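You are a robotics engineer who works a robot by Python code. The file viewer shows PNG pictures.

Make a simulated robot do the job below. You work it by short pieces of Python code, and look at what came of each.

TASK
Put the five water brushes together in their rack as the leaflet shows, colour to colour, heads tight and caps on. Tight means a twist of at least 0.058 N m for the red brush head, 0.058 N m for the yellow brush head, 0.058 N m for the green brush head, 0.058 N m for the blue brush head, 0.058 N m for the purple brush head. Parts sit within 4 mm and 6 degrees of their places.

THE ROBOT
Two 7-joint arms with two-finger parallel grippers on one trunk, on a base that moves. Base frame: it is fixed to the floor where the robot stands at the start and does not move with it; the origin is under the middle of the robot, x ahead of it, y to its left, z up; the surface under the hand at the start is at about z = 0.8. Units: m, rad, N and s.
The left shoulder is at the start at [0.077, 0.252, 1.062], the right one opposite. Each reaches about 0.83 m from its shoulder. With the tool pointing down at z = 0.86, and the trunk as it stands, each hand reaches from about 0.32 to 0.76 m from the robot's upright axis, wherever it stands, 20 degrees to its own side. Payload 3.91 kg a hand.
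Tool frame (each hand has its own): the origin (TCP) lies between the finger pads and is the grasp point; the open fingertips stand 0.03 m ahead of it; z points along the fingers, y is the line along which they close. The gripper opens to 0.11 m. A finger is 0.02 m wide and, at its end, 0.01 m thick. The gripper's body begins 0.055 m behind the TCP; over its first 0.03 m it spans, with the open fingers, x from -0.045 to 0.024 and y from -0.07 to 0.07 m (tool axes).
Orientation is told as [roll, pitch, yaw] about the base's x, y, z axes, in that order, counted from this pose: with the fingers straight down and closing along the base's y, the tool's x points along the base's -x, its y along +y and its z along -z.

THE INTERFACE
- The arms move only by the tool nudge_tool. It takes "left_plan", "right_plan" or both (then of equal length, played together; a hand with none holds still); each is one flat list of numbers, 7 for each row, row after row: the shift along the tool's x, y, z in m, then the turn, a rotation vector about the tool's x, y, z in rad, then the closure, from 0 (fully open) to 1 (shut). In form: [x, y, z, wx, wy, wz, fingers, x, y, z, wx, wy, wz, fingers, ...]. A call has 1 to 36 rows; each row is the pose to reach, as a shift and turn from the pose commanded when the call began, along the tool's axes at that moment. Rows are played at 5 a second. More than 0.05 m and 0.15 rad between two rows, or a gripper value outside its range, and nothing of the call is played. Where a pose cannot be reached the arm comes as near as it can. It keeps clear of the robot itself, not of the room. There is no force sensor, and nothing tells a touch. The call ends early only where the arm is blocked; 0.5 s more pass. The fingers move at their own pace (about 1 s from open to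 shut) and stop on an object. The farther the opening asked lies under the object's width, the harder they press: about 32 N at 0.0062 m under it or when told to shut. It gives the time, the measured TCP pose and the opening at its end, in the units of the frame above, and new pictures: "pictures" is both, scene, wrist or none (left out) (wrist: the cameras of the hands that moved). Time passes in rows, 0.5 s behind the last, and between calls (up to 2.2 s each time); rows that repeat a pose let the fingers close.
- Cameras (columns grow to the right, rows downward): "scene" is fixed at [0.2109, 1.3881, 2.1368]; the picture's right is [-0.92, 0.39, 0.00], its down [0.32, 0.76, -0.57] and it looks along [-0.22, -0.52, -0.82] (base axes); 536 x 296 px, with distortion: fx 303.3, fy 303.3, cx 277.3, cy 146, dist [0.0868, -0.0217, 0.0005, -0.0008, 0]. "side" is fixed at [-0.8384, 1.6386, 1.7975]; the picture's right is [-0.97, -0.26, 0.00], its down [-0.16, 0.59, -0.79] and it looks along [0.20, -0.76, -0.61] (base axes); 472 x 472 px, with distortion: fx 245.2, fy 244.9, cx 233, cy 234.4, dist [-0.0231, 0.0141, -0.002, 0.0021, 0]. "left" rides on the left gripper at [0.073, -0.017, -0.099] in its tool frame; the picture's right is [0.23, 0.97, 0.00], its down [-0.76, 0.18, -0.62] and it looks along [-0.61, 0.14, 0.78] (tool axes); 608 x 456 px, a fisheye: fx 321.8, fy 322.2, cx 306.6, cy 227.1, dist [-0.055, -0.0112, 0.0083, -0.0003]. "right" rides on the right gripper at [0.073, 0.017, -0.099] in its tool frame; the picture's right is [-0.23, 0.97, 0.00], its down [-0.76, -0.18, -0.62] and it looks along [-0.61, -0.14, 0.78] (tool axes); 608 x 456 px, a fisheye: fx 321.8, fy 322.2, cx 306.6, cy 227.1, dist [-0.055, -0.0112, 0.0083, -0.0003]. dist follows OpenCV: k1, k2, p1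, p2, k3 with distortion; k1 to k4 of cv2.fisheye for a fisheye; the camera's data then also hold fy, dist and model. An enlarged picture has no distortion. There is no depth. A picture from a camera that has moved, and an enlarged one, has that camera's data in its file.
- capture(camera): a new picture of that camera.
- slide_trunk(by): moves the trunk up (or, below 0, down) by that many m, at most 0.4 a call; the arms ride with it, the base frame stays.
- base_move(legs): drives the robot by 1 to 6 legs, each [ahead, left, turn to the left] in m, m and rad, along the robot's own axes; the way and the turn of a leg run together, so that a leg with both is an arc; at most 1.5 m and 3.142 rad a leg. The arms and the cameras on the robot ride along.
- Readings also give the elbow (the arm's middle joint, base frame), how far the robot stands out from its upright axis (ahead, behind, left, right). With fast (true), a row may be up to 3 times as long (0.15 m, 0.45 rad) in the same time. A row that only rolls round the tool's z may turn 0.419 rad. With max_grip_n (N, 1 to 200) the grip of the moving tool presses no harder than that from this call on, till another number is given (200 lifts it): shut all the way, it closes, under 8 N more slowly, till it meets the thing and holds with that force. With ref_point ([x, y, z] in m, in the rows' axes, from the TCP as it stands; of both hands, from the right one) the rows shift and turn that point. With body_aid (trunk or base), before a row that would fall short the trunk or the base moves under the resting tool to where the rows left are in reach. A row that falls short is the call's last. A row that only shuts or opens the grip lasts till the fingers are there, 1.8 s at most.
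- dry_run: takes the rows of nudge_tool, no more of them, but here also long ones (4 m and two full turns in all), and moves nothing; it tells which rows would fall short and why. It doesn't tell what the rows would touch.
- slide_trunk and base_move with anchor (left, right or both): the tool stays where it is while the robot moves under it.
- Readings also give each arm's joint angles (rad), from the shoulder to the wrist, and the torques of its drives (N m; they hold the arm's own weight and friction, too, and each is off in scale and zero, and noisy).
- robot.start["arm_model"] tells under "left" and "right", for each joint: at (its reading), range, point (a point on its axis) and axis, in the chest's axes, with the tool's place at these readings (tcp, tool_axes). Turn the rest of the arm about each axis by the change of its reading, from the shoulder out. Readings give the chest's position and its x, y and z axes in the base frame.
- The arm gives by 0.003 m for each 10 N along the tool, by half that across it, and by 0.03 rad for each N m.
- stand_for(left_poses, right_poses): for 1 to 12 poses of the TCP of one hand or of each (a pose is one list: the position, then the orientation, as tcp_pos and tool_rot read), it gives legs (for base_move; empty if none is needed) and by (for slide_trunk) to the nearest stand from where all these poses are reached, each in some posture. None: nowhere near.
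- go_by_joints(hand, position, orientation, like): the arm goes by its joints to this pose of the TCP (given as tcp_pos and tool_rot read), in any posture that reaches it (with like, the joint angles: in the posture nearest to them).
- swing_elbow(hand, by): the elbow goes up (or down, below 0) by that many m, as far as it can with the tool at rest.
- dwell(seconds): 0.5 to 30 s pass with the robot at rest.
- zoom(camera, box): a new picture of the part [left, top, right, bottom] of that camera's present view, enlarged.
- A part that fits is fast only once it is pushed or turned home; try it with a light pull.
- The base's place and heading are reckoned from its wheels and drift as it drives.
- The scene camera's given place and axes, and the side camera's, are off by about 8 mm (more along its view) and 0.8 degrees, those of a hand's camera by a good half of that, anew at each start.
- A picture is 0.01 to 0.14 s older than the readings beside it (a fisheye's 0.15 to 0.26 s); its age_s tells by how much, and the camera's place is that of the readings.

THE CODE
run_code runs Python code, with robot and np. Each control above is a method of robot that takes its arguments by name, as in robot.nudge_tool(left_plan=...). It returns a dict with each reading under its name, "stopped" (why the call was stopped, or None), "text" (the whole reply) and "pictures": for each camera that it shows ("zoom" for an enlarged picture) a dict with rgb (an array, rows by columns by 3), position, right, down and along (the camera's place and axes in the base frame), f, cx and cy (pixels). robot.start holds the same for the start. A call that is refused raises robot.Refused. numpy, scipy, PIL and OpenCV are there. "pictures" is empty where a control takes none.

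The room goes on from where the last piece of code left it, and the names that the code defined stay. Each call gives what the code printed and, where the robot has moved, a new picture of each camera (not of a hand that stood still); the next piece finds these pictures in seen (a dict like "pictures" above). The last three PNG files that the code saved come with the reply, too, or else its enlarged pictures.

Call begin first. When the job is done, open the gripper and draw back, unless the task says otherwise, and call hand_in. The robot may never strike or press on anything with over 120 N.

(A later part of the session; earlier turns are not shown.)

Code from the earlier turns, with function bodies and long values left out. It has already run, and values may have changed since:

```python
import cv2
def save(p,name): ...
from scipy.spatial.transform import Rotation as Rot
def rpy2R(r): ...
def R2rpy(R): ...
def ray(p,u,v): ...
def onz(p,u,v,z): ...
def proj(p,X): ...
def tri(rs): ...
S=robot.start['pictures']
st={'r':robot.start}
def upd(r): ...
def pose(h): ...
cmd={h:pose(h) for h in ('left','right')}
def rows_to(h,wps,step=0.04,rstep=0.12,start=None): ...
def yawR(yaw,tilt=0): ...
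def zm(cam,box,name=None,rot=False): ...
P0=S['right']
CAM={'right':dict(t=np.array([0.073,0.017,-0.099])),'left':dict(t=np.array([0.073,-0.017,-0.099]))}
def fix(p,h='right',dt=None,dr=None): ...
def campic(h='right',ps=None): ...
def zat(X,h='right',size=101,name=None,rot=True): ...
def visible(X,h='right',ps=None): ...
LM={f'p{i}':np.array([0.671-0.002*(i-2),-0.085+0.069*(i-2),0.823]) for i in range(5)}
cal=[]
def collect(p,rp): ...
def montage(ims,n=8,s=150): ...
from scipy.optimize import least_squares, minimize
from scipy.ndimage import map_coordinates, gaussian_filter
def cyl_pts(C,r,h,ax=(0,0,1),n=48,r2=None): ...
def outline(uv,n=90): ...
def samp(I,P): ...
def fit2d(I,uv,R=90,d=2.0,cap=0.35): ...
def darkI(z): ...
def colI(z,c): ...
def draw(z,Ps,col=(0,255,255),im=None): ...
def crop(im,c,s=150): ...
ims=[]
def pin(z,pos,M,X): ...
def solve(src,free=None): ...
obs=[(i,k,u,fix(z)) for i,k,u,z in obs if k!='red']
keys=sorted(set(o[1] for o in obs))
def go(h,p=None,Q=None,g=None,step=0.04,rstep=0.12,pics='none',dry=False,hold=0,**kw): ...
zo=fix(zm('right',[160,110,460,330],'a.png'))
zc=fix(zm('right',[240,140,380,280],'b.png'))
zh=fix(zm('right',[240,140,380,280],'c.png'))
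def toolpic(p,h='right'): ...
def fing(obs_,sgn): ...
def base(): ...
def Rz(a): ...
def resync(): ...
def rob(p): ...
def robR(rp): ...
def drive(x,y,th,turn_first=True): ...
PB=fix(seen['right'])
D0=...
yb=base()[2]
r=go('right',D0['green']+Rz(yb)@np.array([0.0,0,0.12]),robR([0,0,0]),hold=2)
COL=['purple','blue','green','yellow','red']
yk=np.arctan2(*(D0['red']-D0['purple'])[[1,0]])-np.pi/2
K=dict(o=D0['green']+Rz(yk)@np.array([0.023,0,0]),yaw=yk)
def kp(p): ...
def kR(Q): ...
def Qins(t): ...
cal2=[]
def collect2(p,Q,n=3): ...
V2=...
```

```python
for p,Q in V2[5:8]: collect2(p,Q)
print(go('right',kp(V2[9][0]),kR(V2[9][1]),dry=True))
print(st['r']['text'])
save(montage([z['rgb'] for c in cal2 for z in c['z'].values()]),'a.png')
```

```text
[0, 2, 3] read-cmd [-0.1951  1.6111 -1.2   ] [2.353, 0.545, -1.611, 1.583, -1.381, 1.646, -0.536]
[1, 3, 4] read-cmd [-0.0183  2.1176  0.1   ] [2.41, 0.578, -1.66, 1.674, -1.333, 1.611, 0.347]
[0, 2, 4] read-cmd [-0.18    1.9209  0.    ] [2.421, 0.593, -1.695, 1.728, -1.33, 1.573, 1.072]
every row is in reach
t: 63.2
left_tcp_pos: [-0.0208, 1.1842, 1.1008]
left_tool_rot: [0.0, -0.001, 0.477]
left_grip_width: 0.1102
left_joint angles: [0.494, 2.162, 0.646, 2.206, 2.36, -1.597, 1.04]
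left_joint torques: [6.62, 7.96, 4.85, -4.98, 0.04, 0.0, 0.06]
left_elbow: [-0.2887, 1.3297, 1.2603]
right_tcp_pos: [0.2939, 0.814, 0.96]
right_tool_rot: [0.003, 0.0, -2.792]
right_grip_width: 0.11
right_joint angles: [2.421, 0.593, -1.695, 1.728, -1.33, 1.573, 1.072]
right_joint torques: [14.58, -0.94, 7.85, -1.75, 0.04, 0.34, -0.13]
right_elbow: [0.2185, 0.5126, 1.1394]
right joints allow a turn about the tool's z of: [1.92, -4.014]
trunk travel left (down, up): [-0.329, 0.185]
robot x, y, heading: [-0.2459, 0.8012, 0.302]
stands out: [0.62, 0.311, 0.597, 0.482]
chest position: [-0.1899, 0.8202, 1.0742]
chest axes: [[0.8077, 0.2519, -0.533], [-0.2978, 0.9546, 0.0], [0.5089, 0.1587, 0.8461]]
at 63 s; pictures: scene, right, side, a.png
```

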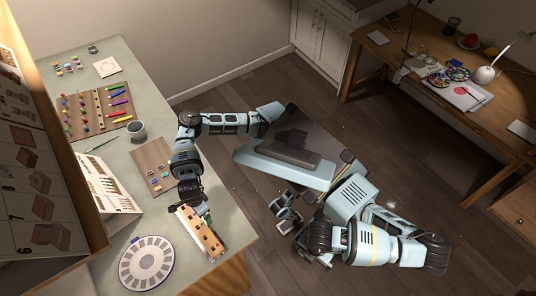

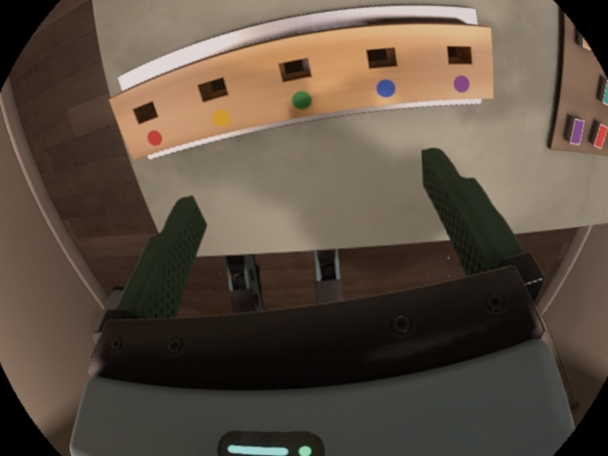

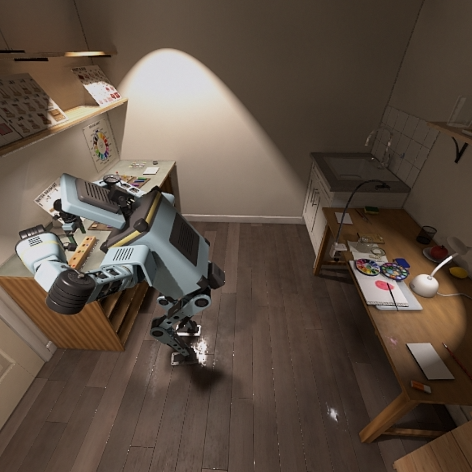

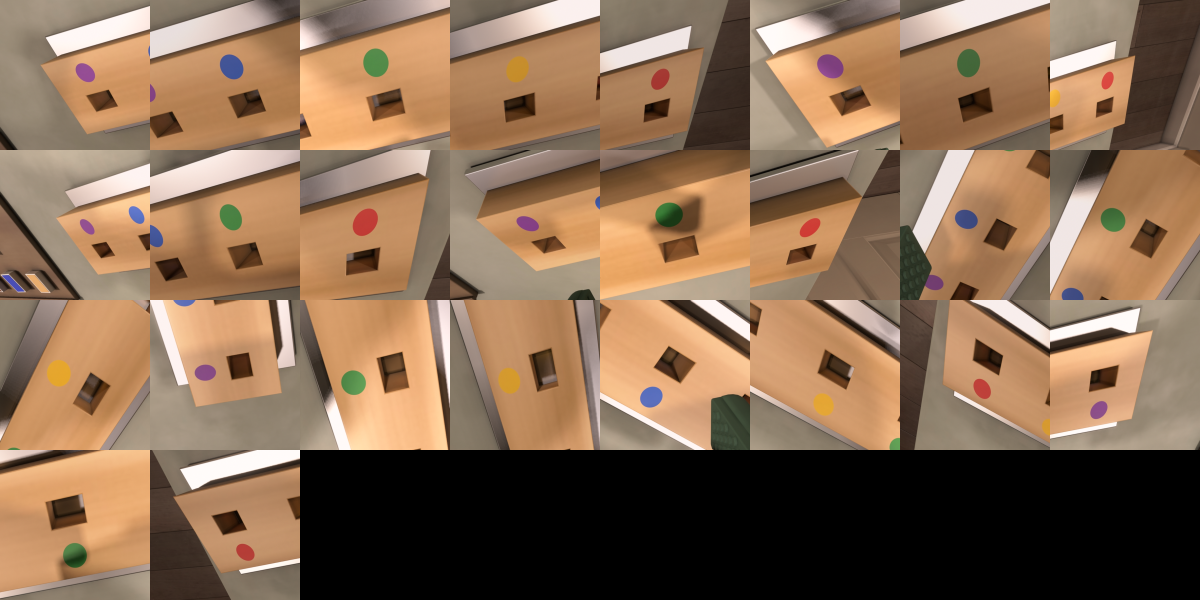

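```python
for p,Q in V2[8:]: collect2(p,Q)
def dotI(z,c):
    a=cv2.GaussianBlur(z['rgb'].astype(np.float32),(0,0),0.6)+4; R,G,B=[np.log(a[...,i]) for i in range(3)]
    return {'red':R-G,'yellow':G-B,'green':G-R,'blue':B-R,'purple':B-G}[c]
def disc(C,r,n=48):
    a=np.linspace(0,2*np.pi,n,endpoint=False); return C+r*np.stack([np.cos(a),np.sin(a),0*a],1)
def edge_pts(I,P,N,R=5):
    """subpixel place of the steepest fall of I along the normals"""
    t=np.arange(-R,R+0.01,0.25); V=samp(gaussian_filter(I,0.8),P[:,None]+t[None,:,None]*N[:,None])
    g=-(V[:,4:]-V[:,:-4]); tt=t[2:-2]; k=np.argmax(g,1); gm=g.max(1)
    w=np.clip(g-0.6*gm[:,None],0,None)*(np.abs(tt[None]-tt[k][:,None])<2.0); s=(w*tt).sum(1)/(w.sum(1)+1e-12)
    return P+s[:,None]*N,gm
def find_dot(z,i,R=70):
    C=kp([-0.023,0.06*(i-2),0]); I=dotI(z,COL[i])
    s,scl,sc,P=fit2d(I,proj(z,disc(C,0.007)),R=R,cap=0.2)
    P,N=outline(P); E,g=edge_pts(I,P,N)
    W=np.array([onz(z,u,v,C[2]) for u,v in E])
    f=least_squares(lambda x:(np.linalg.norm(W[:,:2]-x[:2],axis=1)-x[2])*1000,np.r_[W[:,:2].mean(0),0.007],loss='soft_l1',f_scale=0.08,x_scale=0.001)
    X=np.r_[f.x[:2],C[2]]
    return proj(z,X),f.x[2],sc,X,E
def rect(C,a,b,yaw): return C+np.array([[a,b,0],[-a,b,0],[-a,-b,0],[a,-b,0]])/2@Rz(yaw).T
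def find_hole(z,C,R=12):
    I=darkI(z); s,scl,sc,P=fit2d(I,proj(z,rect(C,0.015,0.019,K['yaw'])),R=R,cap=0.2)
    P,N=outline(P,120); E,g=edge_pts(I,P,N,7)
    W=np.array([onz(z,u,v,C[2]) for u,v in E]); L=(W-C)@Rz(K['yaw']); L0=(np.array([onz(z,u,v,C[2]) for u,v in P])-C)@Rz(K['yaw']); L0-=L0.mean(0)
    xs=[np.median(L[(sg*L0[:,0]>0.005)&(abs(L0[:,1])<0.007),0]) for sg in (-1,1)]; ys=[np.median(L[(sg*L0[:,1]>0.007)&(abs(L0[:,0])<0.005),1]) for sg in (-1,1)]
    X=C+Rz(K['yaw'])@np.array([np.mean(xs),np.mean(ys),0])
    return proj(z,X),xs[1]-xs[0],ys[1]-ys[0],X,E
obs2=[];ims=[]
for n,c in enumerate(cal2):
    for i,z in c['z'].items():
        u,r_,sc,X,E=find_dot(z,i); uh,a,b,Xh,Eh=find_hole(z,X+Rz(K['yaw'])@np.array([0.023,0,0]),R=24)
        obs2+=[(n,f'd{i}',u,z),(n,f'h{i}',uh,z)]; ims.append(crop(draw(z,[E,Eh]),(u+uh)/2,380))
        print(n,i,round(r_*1000,2),round(sc,2),(X-K['o'])@Rz(K['yaw'])*1000,(Xh-X)@Rz(K['yaw'])*1000,round(a*1000,2),round(b*1000,2))
save(montage(ims,7,190),'a.png')
```

```text
[1, 2, 3] read-cmd [-1.1567  1.6144 -0.9   ] [2.478, 0.696, -1.78, 2.096, -1.941, 1.353, 1.457]
Traceback (most recent call last):
  File "code22", line 2, in <module>
    for p,Q in V2[8:]: collect2(p,Q)
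                       ~~~~~~~~^^^^^
  File "code20", line 13, in collect2
    use=list(dict.fromkeys([vis[0],vis[len(vis)//2],vis[-1]])) if n==3 else vis
                            ~~~^^^
IndexError: list index out of range
at 67 s; pictures: scene, right, side, 162_zoom.png, 163_zoom.png, 164_zoom.png
```

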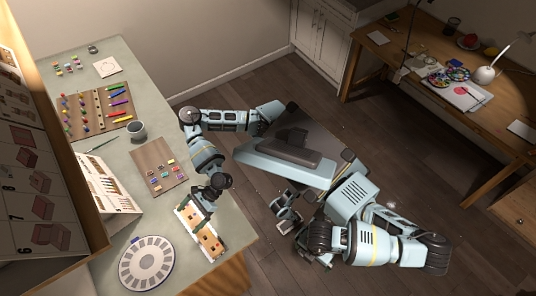

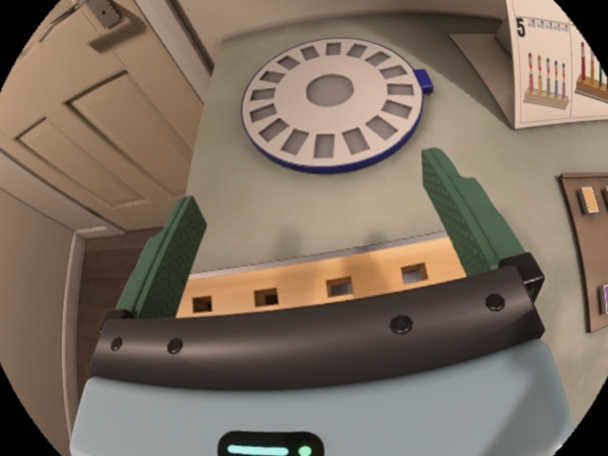

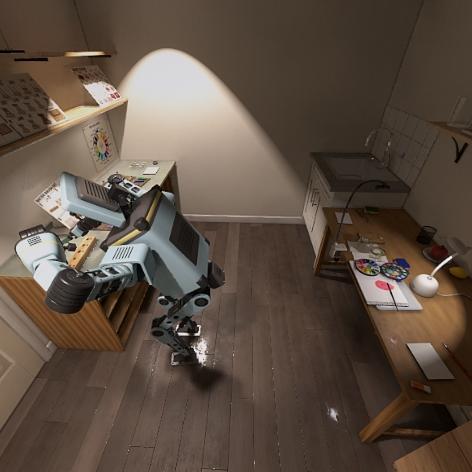

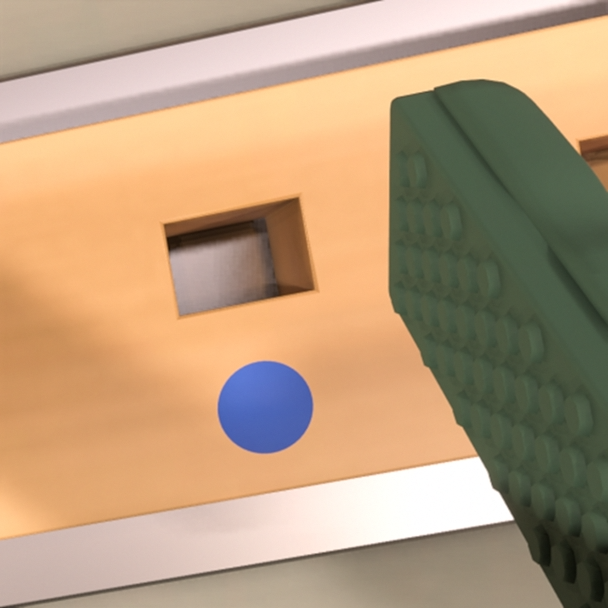

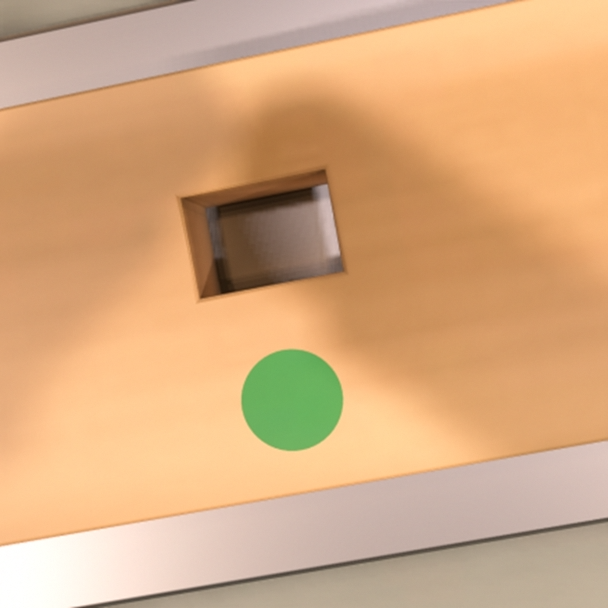

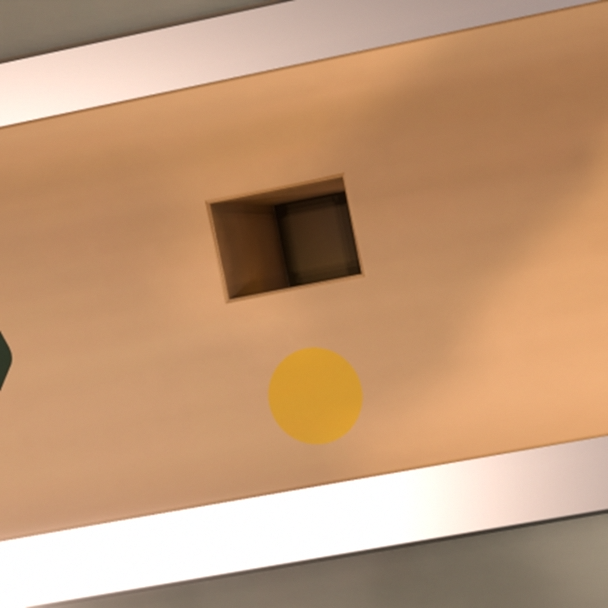

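```python
print(st['r']['text'])
def dotI(z,c):
    a=cv2.GaussianBlur(z['rgb'].astype(np.float32),(0,0),0.6)+4; R,G,B=[np.log(a[...,i]) for i in range(3)]
    return {'red':R-G,'yellow':G-B,'green':G-R,'blue':B-R,'purple':B-G}[c]
def disc(C,r,n=48):
    a=np.linspace(0,2*np.pi,n,endpoint=False); return C+r*np.stack([np.cos(a),np.sin(a),0*a],1)
def edge_pts(I,P,N,R=5):
    t=np.arange(-R,R+0.01,0.25); V=samp(gaussian_filter(I,0.8),P[:,None]+t[None,:,None]*N[:,None])
    g=-(V[:,4:]-V[:,:-4]); tt=t[2:-2]; k=np.argmax(g,1); gm=g.max(1)
    w=np.clip(g-0.6*gm[:,None],0,None)*(np.abs(tt[None]-tt[k][:,None])<2.0); s=(w*tt).sum(1)/(w.sum(1)+1e-12)
    return P+s[:,None]*N,gm
def find_dot(z,i,R=70):
    C=kp([-0.023,0.06*(i-2),0]); I=dotI(z,COL[i])
    s,scl,sc,P=fit2d(I,proj(z,disc(C,0.007)),R=R,cap=0.2)
    P,N=outline(P); E,g=edge_pts(I,P,N)
    W=np.array([onz(z,u,v,C[2]) for u,v in E])
    f=least_squares(lambda x:(np.linalg.norm(W[:,:2]-x[:2],axis=1)-x[2])*1000,np.r_[W[:,:2].mean(0),0.007],loss='soft_l1',f_scale=0.08,x_scale=0.001)
    X=np.r_[f.x[:2],C[2]]
    return proj(z,X),f.x[2],sc,X,E
def rect(C,a,b,yaw): return C+np.array([[a,b,0],[-a,b,0],[-a,-b,0],[a,-b,0]])/2@Rz(yaw).T
def find_hole(z,C,R=12):
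    I=darkI(z); s,scl,sc,P=fit2d(I,proj(z,rect(C,0.014,0.019,K['yaw'])),R=R,cap=0.2)
    P,N=outline(P,120); E,g=edge_pts(I,P,N,7)
    W=np.array([onz(z,u,v,C[2]) for u,v in E]); L=(W-C)@Rz(K['yaw']); L0=(np.array([onz(z,u,v,C[2]) for u,v in P])-C)@Rz(K['yaw']); L0-=L0.mean(0)
    xs=[np.median(L[(sg*L0[:,0]>0.005)&(abs(L0[:,1])<0.007),0]) for sg in (-1,1)]; ys=[np.median(L[(sg*L0[:,1]>0.007)&(abs(L0[:,0])<0.005),1]) for sg in (-1,1)]
    X=C+Rz(K['yaw'])@np.array([np.mean(xs),np.mean(ys),0])
    return proj(z,X),xs[1]-xs[0],ys[1]-ys[0],X,E
obs2=[];ims=[]
for n,c in enumerate(cal2):
    for i,z in c['z'].items():
        u,r_,sc,X,E=find_dot(z,i); uh,a,b,Xh,Eh=find_hole(z,X+Rz(K['yaw'])@np.array([0.022,0,0]),R=24)
        obs2+=[(n,f'd{i}',u,z),(n,f'h{i}',uh,z)]; ims.append(crop(draw(z,[E,Eh]),(u+uh)/2,380))
        print(n,i,round(r_*1000,2),round(sc,2),((X-K['o'])@Rz(K['yaw'])*1000).round(2),((Xh-X)@Rz(K['yaw'])*1000).round(2),round(a*1000,2),round(b*1000,2))
save(montage(ims,7,190),'a.png')
```

```text
t: 66.6
left_tcp_pos: [-0.0209, 1.1842, 1.1008]
left_tool_rot: [0.0, -0.001, 0.477]
left_grip_width: 0.1102
left_joint angles: [0.48, 2.159, 0.635, 2.218, 2.347, -1.581, 1.044]
left_joint torques: [7.05, 8.12, 4.84, -4.99, 0.03, -0.01, 0.06]
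left_elbow: [-0.289, 1.3335, 1.268]
right_tcp_pos: [0.3325, 0.8272, 0.9694]
right_tool_rot: [0.009, 1.048, -2.827]
right_grip_width: 0.11
right_joint angles: [2.384, 0.705, -1.874, 2.234, -2.569, 1.389, 1.723]
right_joint torques: [11.97, -0.23, 7.57, -1.84, -0.83, 0.32, -0.08]
right_elbow: [0.2117, 0.4781, 1.1307]
right joints allow a turn about the tool's z of: [1.92, -5.236]
trunk travel left (down, up): [-0.329, 0.185]
robot x, y, heading: [-0.246, 0.8012, 0.302]
stands out: [0.591, 0.31, 0.598, 0.517]
chest position: [-0.1909, 0.8201, 1.08]
chest axes: [[0.8114, 0.2531, -0.5269], [-0.2978, 0.9546, 0.0], [0.503, 0.1569, 0.8499]]
0 0 6.89 1.0 [ -22.14 -118.37    0.  ] [22.68  0.37  0.  ] 13.96 19.83
0 1 6.88 1.0 [-22.23 -58.67   0.  ] [22.69  0.23  0.  ] 13.94 19.89
0 2 6.86 0.99 [-22.26   1.05   0.  ] [22.73  0.08  0.  ] 13.94 19.93
0 3 6.89 0.99 [-22.35  60.73   0.  ] [22.75 -0.08  0.  ] 13.91 19.89
0 4 6.86 0.99 [-22.44 120.38   0.  ] [22.75 -0.22  0.  ] 13.91 19.92
1 0 6.88 1.0 [ -21.87 -119.22    0.  ] [22.55  0.2   0.  ] 13.87 19.8
1 2 6.84 0.99 [-22.09  -0.21   0.  ] [22.65 -0.17  0.  ] 13.88 19.91
1 4 6.8 1.0 [-22.45 118.94   0.  ] [22.66 -0.46  0.  ] 13.86 19.76
2 0 6.84 1.0 [ -22.54 -116.6     0.  ] [22.61  0.5   0.  ] 13.83 19.71
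2 2 6.83 1.0 [-22.63   2.4    0.  ] [22.63  0.34  0.  ] 13.95 19.82
2 4 6.88 1.0 [-22.72 121.54   0.  ] [22.67  0.01  0.  ] 13.86 19.84
3 0 6.81 1.0 [ -22.61 -116.11    0.  ] [22.07  0.6   0.  ] 13.61 19.57
3 2 6.77 1.0 [-22.94   2.12   0.  ] [22.15  0.16  0.  ] 13.69 19.68
3 4 6.78 1.0 [-23.33 120.57   0.  ] [22.18 -0.28  0.  ] 13.56 19.72
4 1 6.84 1.0 [-23.12 -58.09   0.  ] [22.71  0.41  0.  ] 13.87 19.75
4 2 6.83 1.0 [-23.24   1.41   0.  ] [22.75  0.33  0.  ] 13.95 19.86
4 3 6.87 1.0 [-23.43  61.01   0.  ] [22.76  0.16  0.  ] 13.94 19.84
5 0 6.83 1.0 [ -21.94 -117.69    0.  ] [22.77  0.46  0.  ] 13.8 19.83
5 2 6.83 0.99 [-22.37   1.05   0.  ] [22.82  0.27  0.  ] 13.84 19.8
5 3 6.86 0.99 [-22.61  60.55   0.  ] [22.83  0.12  0.  ] 13.87 19.78
6 1 6.87 1.0 [-24.38 -58.43   0.  ] [22.98  0.32  0.  ] 13.91 19.88
6 3 6.87 0.99 [-24.81  60.91   0.  ] [22.95  1.27  0.  ] 13.89 17.47
6 4 6.84 0.99 [-25.   120.55   0.  ] [22.94 -0.1   0.  ] 13.83 19.82
7 0 6.84 1.0 [ -23.41 -117.01    0.  ] [22.88  0.28  0.  ] 13.86 19.97
7 2 6.8 1.0 [-23.79   2.1    0.  ] [22.85  0.03  0.  ] 13.83 19.85
7 4 6.82 1.0 [-24.25 121.12   0.  ] [22.91 -0.21  0.  ] 13.81 19.73
8 1 6.83 1.0 [-24.25 -55.96   0.  ] [22.65  0.23  0.  ] 13.9 19.97
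8 2 6.81 0.99 [-24.42   3.36   0.  ] [22.74  0.86  0.  ] 13.86 18.1
8 3 6.85 0.99 [-24.5   62.79   0.  ] [22.74 -0.1   0.  ] 13.82 19.78
at 67 s; pictures: a.png
```

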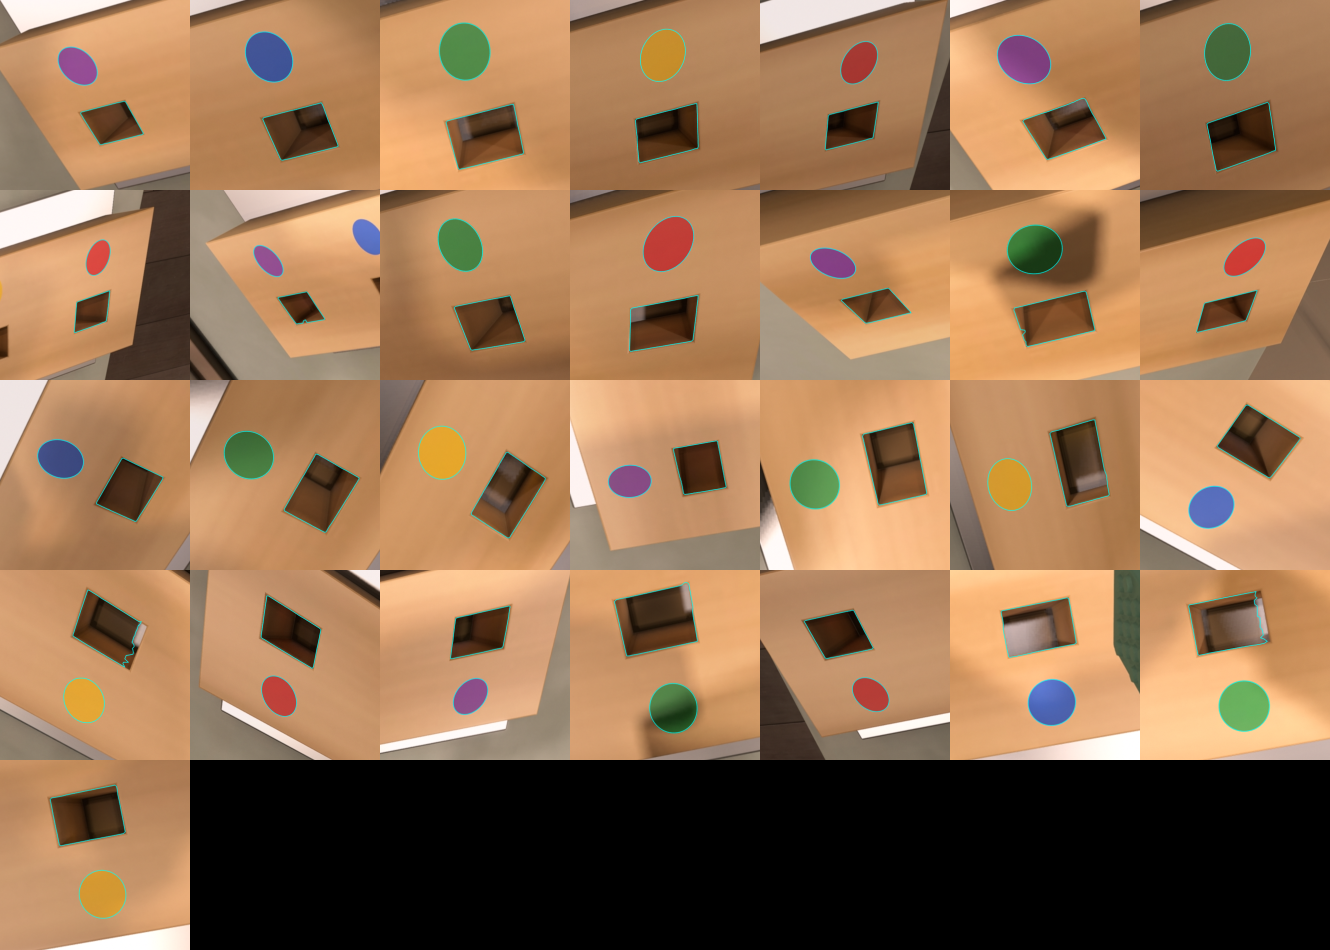

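```python
def avgpose(z,rd):
    z=fix(z); return (z['tcp']+rd[0])/2,Rot.from_matrix([z['Q'],rd[1]]).mean().as_matrix()
obs2=[o for o in obs2 if (o[0],o[1]) not in [(6,'h3'),(8,'h2')]]
A1=[avgpose(list(c['z'].values())[0],c['read']) for c in cal]; A2=[avgpose(list(c['z'].values())[0],c['read']) for c in cal2]
nk=len(keys)
def resJ(x):
    dt,dr=x[:3],x[3:6]; o=x[6:9]; yaw,pitch,dx,dz=x[9:13]; L={k:x[13+3*j:16+3*j] for j,k in enumerate(keys)}
    E=x[13+3*nk:].reshape(-1,6); Rc=CAM['right']['R0']@Rot.from_rotvec(dr).as_matrix(); tc=CAM['right']['t0']+dt
    cams=[]
    for (pt,Q),e in zip(A1+A2,E):
        Q=Rot.from_rotvec(e[3:]).as_matrix()@Q; cams.append((pt+e[:3]+Q@tc,Q@Rc))
    out=[]
    for i,k,u,z in obs:
        uv,dep=pin(z,*cams[i],L[k]); out+=list((uv-u)*dep/z['f']/0.00008*(1 if k[1].isdigit() else 0.3))
    for i,k,u,z in obs2:
        X=o+Rz(yaw)@np.array([dx if k[0]=='d' else 0,pitch*(int(k[1])-2),dz if k[0]=='d' else 0])
        uv,dep=pin(z,*cams[len(A1)+i],X); out+=list((uv-u)*dep/z['f']/0.00004)
    return np.r_[out,(E[:,:3]/0.00045).ravel(),(E[:,3:]/0.0009).ravel()]
x0=np.r_[CAM['right']['dt'],CAM['right']['dr'],K['o'],K['yaw'],0.06,-0.023,0,np.concatenate([LM[k] for k in keys]),np.zeros(6*(len(A1)+len(A2)))]
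s=least_squares(resJ,x0,x_scale=0.001,loss='soft_l1',f_scale=2); sd=np.sqrt(np.diag(np.linalg.pinv(s.jac.T@s.jac)))
print(s.x[:13]*1000); print(sd[:13]*1000)
print('rms',np.sqrt(np.mean(s.fun[:2*len(obs)]**2)),np.sqrt(np.mean(s.fun[2*len(obs):2*len(obs)+2*len(obs2)]**2)))
print((s.x[13+3*nk:].reshape(-1,6)*1000).round(2))
print(s.x[13:13+3*nk].reshape(-1,3))
sJ=s
```

```text
[  3.2503   2.2405   3.1359  -3.8996  -7.0601  -2.9553 331.4224 825.9572 837.8776 308.8632  59.5654 -22.8136   0.5318]
[0.3489 0.2347 0.949  0.6603 1.1038 1.2016 0.1957 0.1896 0.7501 1.5506 0.2758 0.1063 0.0263]
rms 0.27954039723692586 0.5781364360013863
[[ 0.24  0.51 -0.22  0.16  0.03  0.09]
 [ 0.93 -0.66  0.92 -0.06 -0.38 -0.01]
 [-0.13 -0.04 -0.72  0.32  0.09 -0.02]
 [-0.06 -1.19  0.79  0.04 -0.1   0.05]
 [ 0.01  0.29 -0.07 -0.53  0.17 -0.06]
 [ 0.06  0.39  0.    0.14 -0.03  0.23]
 [-0.42 -0.16 -0.33 -0.06  0.21  0.1 ]
 [ 0.08 -0.62  0.42 -0.03 -0.12  0.07]
 [-0.43  0.45 -0.19  0.41  0.12 -0.91]
 [-0.06  0.57 -0.3   0.33  0.01  0.02]
 [-0.07 -0.12 -0.3   0.35  0.16  1.72]
 [-0.01  0.93  0.36 -0.05 -0.22  1.31]
 [ 0.11 -0.79 -0.23 -0.03  0.35  0.79]
 [-0.67  0.56  0.59  0.31 -0.04 -0.4 ]
 [-0.15 -0.07 -0.31  0.16  0.11 -0.58]
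 [-0.21  0.2   0.22 -0.59 -0.05 -0.7 ]
 [ 0.53  0.11 -0.28 -0.13 -0.45 -1.09]
 [ 0.2  -0.1  -0.09  0.57  0.31 -1.18]
 [ 0.22 -0.67  0.1  -0.74 -0.3   0.45]]
[[ 0.8163 -0.1489  0.8548]
 [ 0.6699 -0.2203  0.8255]
 [ 0.668  -0.153   0.8255]
 [ 0.6662 -0.0854  0.8254]
 [ 0.6642 -0.0181  0.8257]
 [ 0.6625  0.0494  0.8257]
 [ 0.8122 -0.0142  0.8552]
 [ 0.8146 -0.0816  0.8547]]
at 67 s; pictures: none, as the robot has not moved
```

```python
x=sJ.x; CAM['right']['dt']=x[:3].copy(); CAM['right']['dr']=x[3:6].copy(); K['o']=x[6:9].copy(); K['yaw']=x[9]; PITCH,DOTX,DOTZ=x[10:13]
for j,k in enumerate(keys): LM[k]=x[13+3*j:16+3*j].copy()
print('neg near',fing([(zo,(87,263),0.11),(zc,(252,150),0),(zh,(171,166),0.0201)],-1))
print('neg far',fing([(zo,(116,317),0.11),(zh,(217,308),0.0201)],-1))
print('pos near',fing([(zo,(511,177),0.11),(zc,(283,143),0),(zh,(366,125),0.0201)],1))
def dotK(i): return np.array([DOTX,PITCH*(i-2),DOTZ])
def holeK(i): return np.array([0,PITCH*(i-2),0])
def find_dot(z,i,R=70):
    C=kp(dotK(i)); I=dotI(z,COL[i])
    s,scl,sc,P=fit2d(I,proj(z,disc(C,0.00685)),R=R,cap=0.2)
    P,N=outline(P); E,g=edge_pts(I,P,N)
    W=np.array([onz(z,u,v,C[2]) for u,v in E])
    f=least_squares(lambda x:(np.linalg.norm(W[:,:2]-x[:2],axis=1)-x[2])*1000,np.r_[W[:,:2].mean(0),0.007],loss='soft_l1',f_scale=0.08,x_scale=0.001)
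    X=np.r_[f.x[:2],C[2]]
    return proj(z,X),f.x[2],sc,X,E
go('right',kp([-0.02,0,0.16]),kR(rpy2R([0,0,-3.1])))
go('right',None,kR(rpy2R([0,0,-1.5])),rstep=0.14)
go('right',None,kR(rpy2R([0,0,0])),rstep=0.14)
QI=rpy2R([0,-np.radians(60),0])
print(go('right',kp([-0.017,0,0.10]),kR(QI),dry=True))
r=go('right',kp([-0.017,0,0.12]),kR(QI),hold=2); print(r['text'])
z0=zat(kp(dotK(2))); u0=find_dot(z0,2)[0]; raw0=z0['raw']; dep=(kp(dotK(2))-z0['position'])@z0['along']
p0=cmd['right'][0].copy()
def nrm(z,u): return np.array([(u[0]-z['cx'])/z['f'],(u[1]-z['cy'])/z['f']])
for d in [(0,0.5,0),(0,1,0),(0,2,0),(0,1.5,0),(0,1,0),(0,0,0),(0.5,0,0),(1,0,0),(2,0,0),(1,0,0),(0,0,0),(0,0,-1),(0,0,-2)]:
    dd=Rz(K['yaw'])@np.array(d)/1000
    go('right',p0+dd,hold=1); z=zat(kp(dotK(2))); u=find_dot(z,2)[0]
    exp=(proj(z0,kp(dotK(2))-dd)-proj(z0,kp(dotK(2))))/z0['f']*dep*1000
    print(d,'seen',((nrm(z,u)-nrm(z0,u0))*dep*1000).round(2),'expected',exp.round(2),'read',((pose('right')[0]-p0)@Rz(K['yaw'])*1000).round(1))
```

```text
neg near (array([ 0.008 , -0.0017,  0.033 ]), [0.0001, 0.0004, 0.0005])
neg far (array([-0.0099, -0.0008,  0.0306]), [0.0001, 0.0001])
pos near (array([0.0078, 0.001 , 0.0332]), [0.0003, 0.0004, 0.0005])
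every row is in reach
t: 76.7
left_tcp_pos: [-0.0209, 1.1842, 1.1007]
left_tool_rot: [0.0, -0.002, 0.477]
left_grip_width: 0.1102
left_joint angles: [0.487, 2.161, 0.642, 2.211, 2.354, -1.59, 1.042]
left_joint torques: [7.13, 7.92, 4.95, -5.09, 0.04, -0.06, 0.05]
left_elbow: [-0.2936, 1.3341, 1.2655]
right_tcp_pos: [0.3148, 0.8224, 0.9572]
right_tool_rot: [-0.001, -1.054, 0.31]
right_grip_width: 0.11
right_joint angles: [2.238, 0.737, -1.738, 2.297, -2.634, 1.487, -1.475]
right_joint torques: [12.39, 0.02, 7.55, -0.68, -0.76, 0.46, -0.06]
right_elbow: [0.2153, 0.4708, 1.0896]
right joints allow a turn about the tool's z of: [4.887, -2.094]
trunk travel left (down, up): [-0.329, 0.185]
robot x, y, heading: [-0.2459, 0.8012, 0.302]
stands out: [0.574, 0.311, 0.598, 0.521]
chest position: [-0.1909, 0.8197, 1.0768]
chest axes: [[0.8094, 0.2524, -0.5302], [-0.2978, 0.9546, 0.0], [0.5061, 0.1579, 0.8479]]
(0, 0.5, 0) seen [-0.59  0.77] expected [-0.47  0.17] read [ 0.1  1.6 -1. ]
(0, 1, 0) seen [-0.2   0.16] expected [-0.93  0.34] read [ 1.1  2.6 -0.7]
(0, 2, 0) seen [ 1.15 -0.94] expected [-1.86  0.67] read [1.3 4.  0.4]
(0, 1.5, 0) seen [-1.17 -0.13] expected [-1.4   0.51] read [ 0.4  3.4 -0.3]
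(0, 1, 0) seen [ 1.73 -0.74] expected [-0.93  0.34] read [ 0.3  3.4 -0.4]
(0, 0, 0) seen [ 0.27 -1.16] expected [0. 0.] read [ 0.1  2.5 -1.6]
(0.5, 0, 0) seen [ 0.38 -1.04] expected [-0.19 -0.46] read [ 0.2  2.6 -1.5]
(1, 0, 0) seen [-0.51 -1.81] expected [-0.38 -0.92] read [ 1.7  2.  -0.6]
(2, 0, 0) seen [13.81 -1.73] expected [-0.77 -1.85] read [ 2.7  0.8 -0.3]
(1, 0, 0) seen [ 0.17 -0.18] expected [-0.38 -0.92] read [ 1.3  1.4 -0.7]
(0, 0, 0) seen [-0.13 -0.06] expected [0. 0.] read [-0.2  2.4 -0.7]
(0, 0, -1) seen [0.79 1.46] expected [0.23 1.13] read [ 0.3  3.3 -0.4]
(0, 0, -2) seen [3.81 1.59] expected [0.47 2.25] read [ 0.3  3.3 -0.5]
at 84 s; pictures: scene, right, side, 194_zoom.png, 196_zoom.png, 198_zoom.png
```

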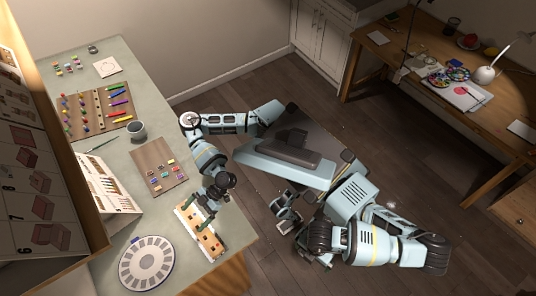

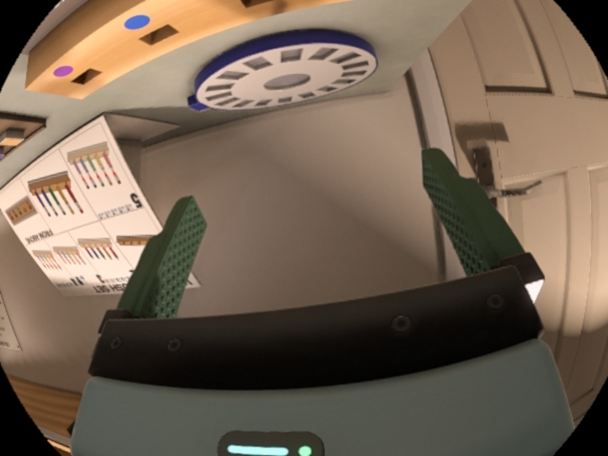

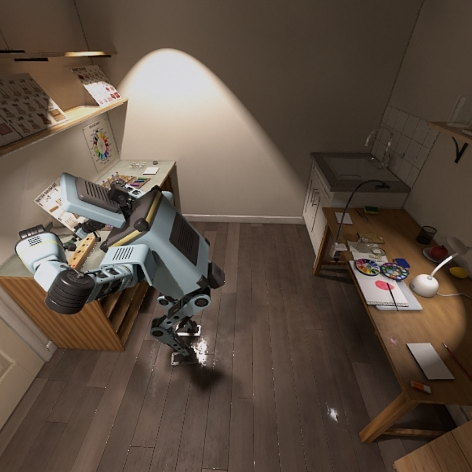

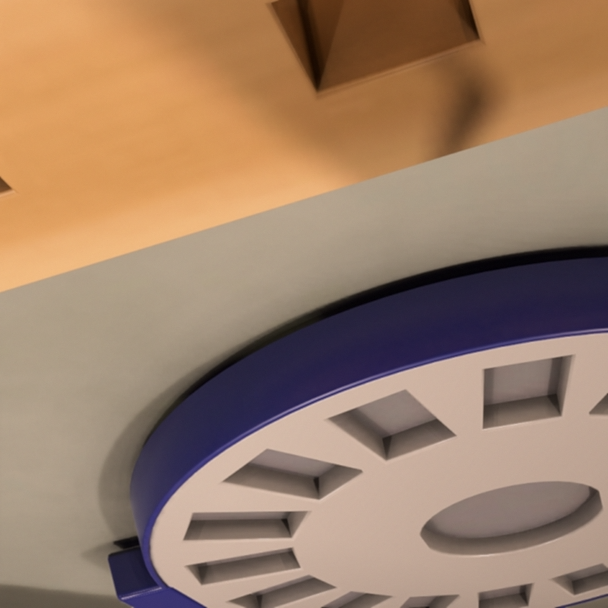

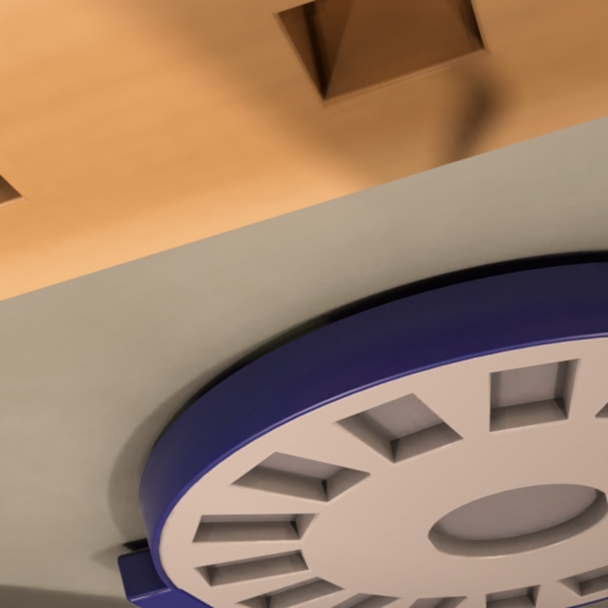

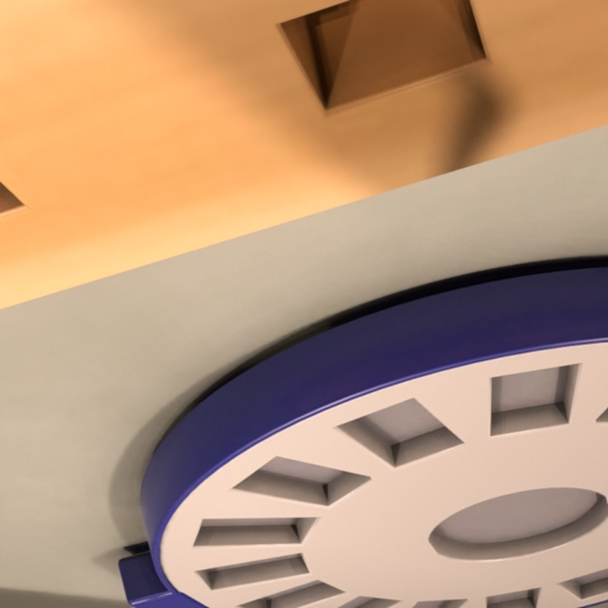

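```python
r=go('right',kp([-0.027,0,0.078]),kR(QI),hold=2)
z0=zat(kp(dotK(2))); u0=find_dot(z0,2)[0]; dep=(kp(dotK(2))-z0['position'])@z0['along']
p0=cmd['right'][0].copy()
for d in [(0,0,0),(0,0.5,0),(0,1,0),(0,2,0),(0,1.5,0),(0,1,0),(0,0,0),(0.5,0,0),(1,0,0),(2,0,0),(1,0,0),(0,0,0),(0,0,-1),(0,0,-2),(0,0,-2)]:
    dd=Rz(K['yaw'])@np.array(d)/1000
    go('right',p0+dd,hold=1); z=zat(kp(dotK(2))); u=find_dot(z,2)[0]
    exp=(proj(z0,kp(dotK(2))-dd)-proj(z0,kp(dotK(2))))/z0['f']*dep*1000
    print(d,'seen',((nrm(z,u)-nrm(z0,u0))*dep*1000).round(2),'expected',exp.round(2),'read',((pose('right')[0]-p0)@Rz(K['yaw'])*1000).round(1))
save(z,'a.png')
zm('side',[60,195,140,275],'b.png');zm('scene',[165,160,265,260],'c.png');
```

```text
(0, 0, 0) seen [0.11 0.32] expected [0. 0.] read [-1.6  0.7  1.2]
(0, 0.5, 0) seen [0.07 0.11] expected [-0.48  0.13] read [-0.2  2.2  1. ]
(0, 1, 0) seen [-0.78 -0.04] expected [-0.95  0.26] read [-0.3  2.4  0.9]
(0, 2, 0) seen [-0.96  0.69] expected [-1.9   0.53] read [-0.3  4.1 -0.4]
(0, 1.5, 0) seen [-1.9   1.51] expected [-1.43  0.4 ] read [-0.4  4.2 -0.4]
(0, 1, 0) seen [-1.29  1.32] expected [-0.95  0.26] read [-0.5  2.8 -0.5]
(0, 0, 0) seen [-0.69  1.06] expected [0. 0.] read [-1.7  1.7 -0.3]
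(0.5, 0, 0) seen [0.15 1.17] expected [-0.13 -0.22] read [-0.   1.5 -0.4]
(1, 0, 0) seen [-0.29  0.55] expected [-0.25 -0.44] read [-0.1  1.8 -0.3]
(2, 0, 0) seen [0.01 0.23] expected [-0.51 -0.89] read [ 1.5  2.  -0.5]
(1, 0, 0) seen [0.45 0.31] expected [-0.25 -0.44] read [-0.   0.9  0.4]
(0, 0, 0) seen [0.4  0.12] expected [0. 0.] read [-0.7  0.9 -0.2]
(0, 0, -1) seen [0.77 0.72] expected [0.21 1.06] read [-0.9  0.9 -1.9]
(0, 0, -2) seen [1.17 2.43] expected [0.43 2.11] read [-0.2  1.5 -2.9]
(0, 0, -2) seen [1.24 2.8 ] expected [0.43 2.11] read [-0.2  1.5 -2.9]
at 93 s; pictures: scene, right, side, a.png, b.png, c.png
```

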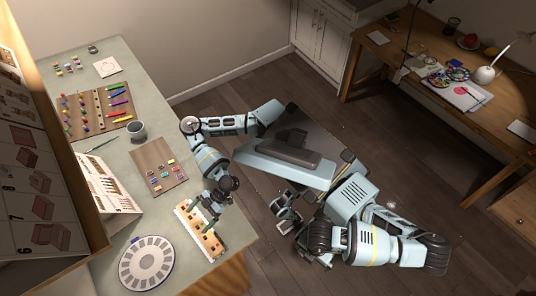

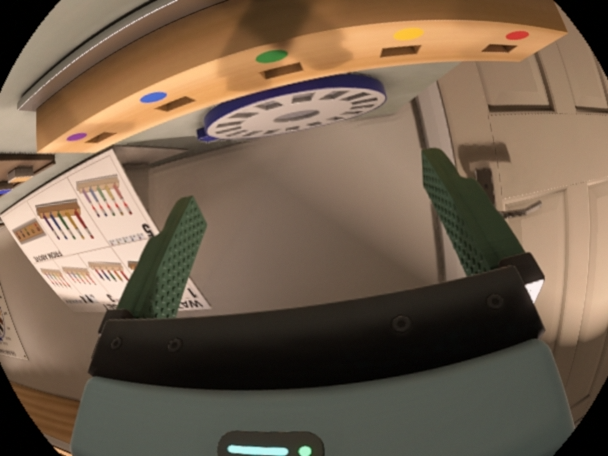

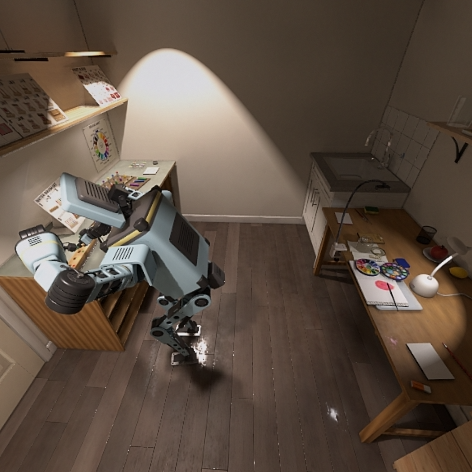

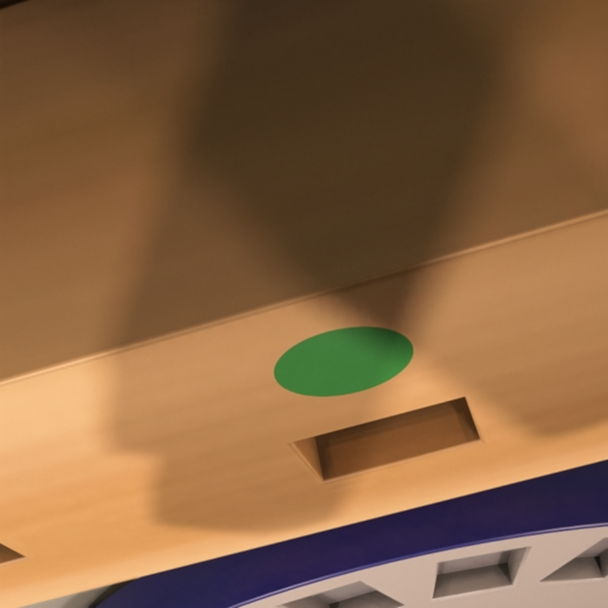

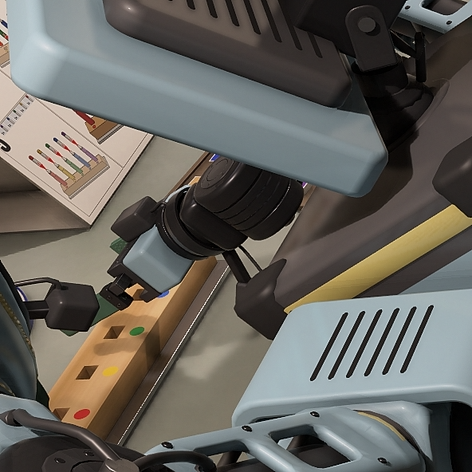

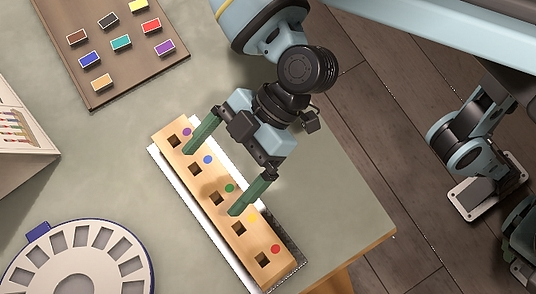

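```python
def meas():
    z=zat(kp(dotK(2))); u=find_dot(z,2)[0]; return ((nrm(z,u)-nrm(z0,u0))*dep*1000).round(2)
print('now',meas())
for k in range(3):
    upd(robot.dwell(seconds=0.7)); print('dwell',meas(),st['r']['right_joint torques'])
for d in [(0,3,0),(0,0,0)]:
    dd=Rz(K['yaw'])@np.array(d)/1000
    go('right',p0+dd); print(d,meas(),'expected',((proj(z0,kp(dotK(2))-dd)-proj(z0,kp(dotK(2))))/z0['f']*dep*1000).round(2))
    for k in range(5):
        upd(robot.dwell(seconds=0.5)); print('  dwell',meas(),st['r']['right_joint torques'],st['r']['chest position'])
```

```text
now [1.24 2.8 ]
dwell [1.23 2.75] [12.3, 0.15, 7.63, 0.26, -0.77, 0.48, -0.01]
dwell [1.25 2.75] [12.08, -0.51, 7.41, 0.47, -0.71, 0.45, 0.01]
dwell [1.25 2.74] [12.28, -0.23, 7.87, 0.17, -0.78, 0.44, 0.04]
(0, 3, 0) [0.55 2.58] expected [-2.85  0.79]
  dwell [-1.74  1.33] [11.9, -0.18, 7.18, 0.44, -0.81, 0.4, 0.04] [-0.1909, 0.8197, 1.0768]
  dwell [-1.86  1.41] [11.82, 0.08, 7.47, 0.79, -0.72, 0.45, 0.01] [-0.1909, 0.8197, 1.0768]
  dwell [-1.84  1.43] [12.39, 0.32, 7.07, 0.36, -0.71, 0.4, 0.03] [-0.1909, 0.8197, 1.0768]
  dwell [-1.83  1.42] [11.98, 0.36, 7.9, 0.54, -0.83, 0.49, 0.02] [-0.1909, 0.8197, 1.0768]
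  dwell [-1.82  1.4 ] [12.43, 0.12, 7.06, 0.36, -0.75, 0.48, -0.01] [-0.1909, 0.8197, 1.0768]
(0, 0, 0) [-1.09  1.2 ] expected [0. 0.]
  dwell [-0.18  0.49] [11.9, -0.03, 6.93, 0.33, -0.88, 0.42, 0.01] [-0.1908, 0.8197, 1.0768]
  dwell [0.38 0.9 ] [12.44, -0.86, 6.9, 0.32, -0.8, 0.41, 0.03] [-0.1908, 0.8197, 1.0768]
  dwell [0.29 0.84] [12.46, -0.05, 7.44, 0.72, -0.79, 0.45, 0.01] [-0.1909, 0.8197, 1.0768]
  dwell [0.29 0.87] [12.06, -0.24, 7.57, 0.28, -0.8, 0.4, -0.08] [-0.1909, 0.8197, 1.0768]
  dwell [0.3  0.87] [12.36, -0.12, 7.55, -0.26, -0.77, 0.46, 0.02] [-0.1909, 0.8197, 1.0768]
at 101 s; pictures: scene, side, 261_zoom.png, 263_zoom.png, 265_zoom.png
```

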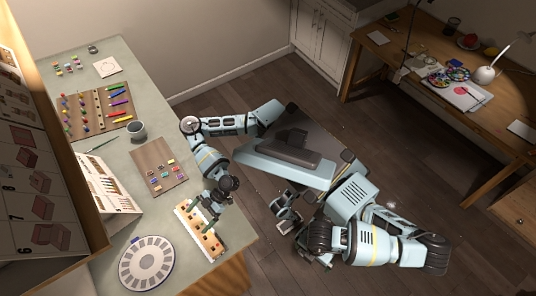

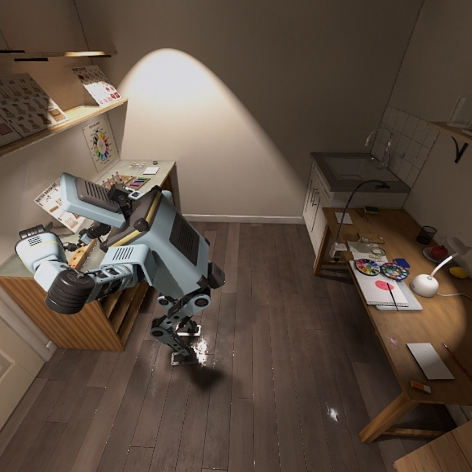

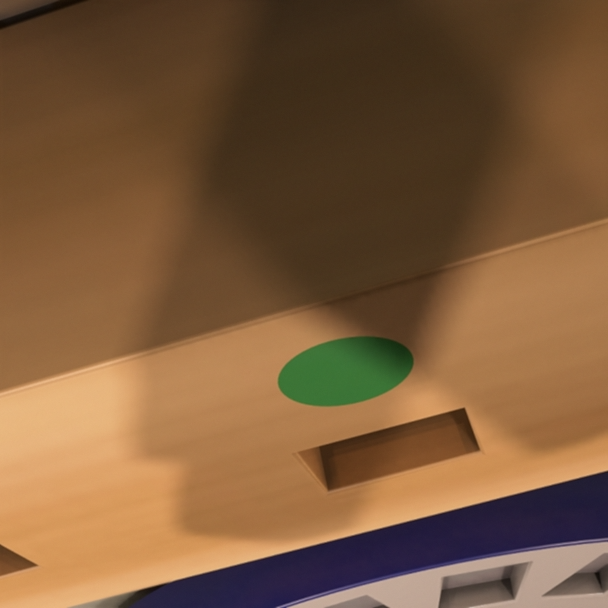

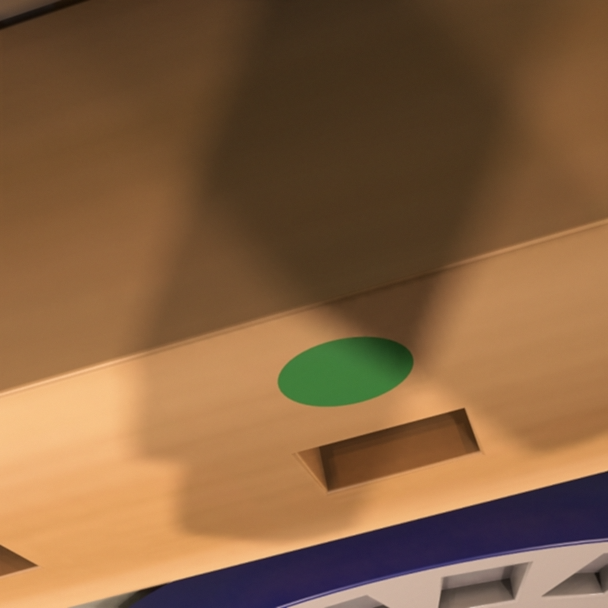

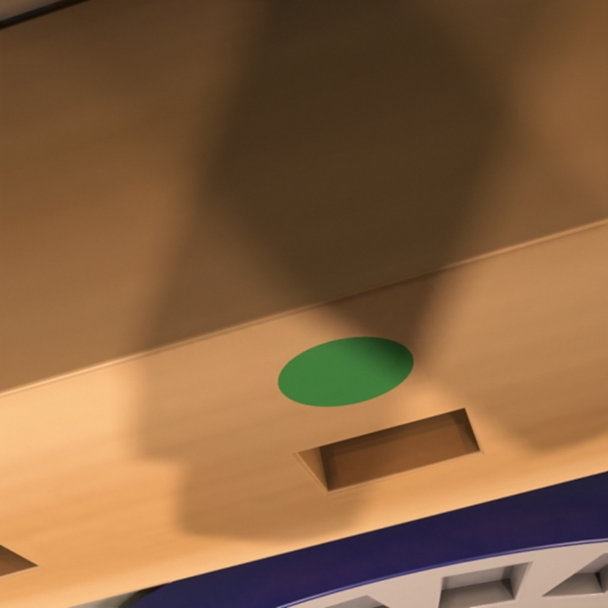

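```python
def settle(s=1.0): return upd(robot.dwell(seconds=s))
def park_right(rp=[0,0,0]):
    p,Q=cmd['right']
    if p[2]<1.0: go('right',[p[0],p[1],1.0])
    go('right',rob([0.40,-0.2,1.06]),robR(rp))
KW=dict(o=K['o'].copy(),yaw=K['yaw'])      # rack, as first seen
MW=dict(o=np.r_[LM['p2'][:2],0],yaw=np.arctan2(*(LM['p4']-LM['p0'])[[1,0]])-np.pi/2)
M=dict(o=MW['o'].copy(),yaw=MW['yaw'])
def mp(p): return M['o']+Rz(M['yaw'])@np.array(p,float)
def mR(Q): return Rz(M['yaw'])@Q
LMm={k:(X-M['o'])@Rz(M['yaw']) for k,X in LM.items()}
print(LMm)
for c,a,b in [('green',(195,166),(221,220)),('blue',(223,158),(264,208)),('purple',(286,141),(303,202)),('red',(352,144),(359,212)),('yellow',(385,118),(394,185))]:
    A_,B_=[(onz(fix(P0),*u,0.811)-M['o'])@Rz(M['yaw']) for u in (a,b)]
    print(c,A_,B_,np.linalg.norm(A_-B_),np.degrees(np.arctan2(*(B_-A_)[[1,0]])))
park_right()
r=drive(-0.01,0.04,0.12,turn_first=False)
go('right',mp([-0.10,0,0.95]),mR(rpy2R([0,0,0])));settle()
z=zat(mp([-0.09,0,0.81]),size=260,name='a.png')
```

```text
{'p0': array([-0.0001, -0.135 ,  0.8255]), 'p1': array([-0.0001, -0.0676,  0.8255]), 'p2': array([0.    , 0.    , 0.8254]), 'p3': array([-0.0002,  0.0674,  0.8257]), 'p4': array([-0.0001,  0.1348,  0.8257]), 'red': array([ 0.158 , -0.1396,  0.85  ]), 'blue': array([ 0.1483, -0.0675,  0.8548]), 'yellow': array([ 0.1484, -0.0002,  0.8547]), 'purple': array([0.1479, 0.0672, 0.8552]), 'green': array([0.1656, 0.1379, 0.85  ])}
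green [-0.153  -0.1382  0.811 ] [-0.0506 -0.1395  0.811 ] 0.1023353111617549 -0.7191159339092482
blue [-0.1518 -0.0921  0.811 ] [-0.0544 -0.0638  0.811 ] 0.1015151003659402 16.21886477011441
purple [-0.1512  0.0008  0.811 ] [-0.0497 -0.0034  0.811 ] 0.10159551259776337 -2.3915125727906035
red [-0.1251  0.0854  0.811 ] [-0.0105  0.075   0.811 ] 0.11511410229649892 -5.209670978578459
yellow [-0.1533  0.1361  0.811 ] [-0.0464  0.1346  0.811 ] 0.10687488247509828 -0.8361208547729957
base [-0.0106  0.0386  0.118 ] t 112.3
at 115 s; pictures: scene, right, left, side, a.png
```

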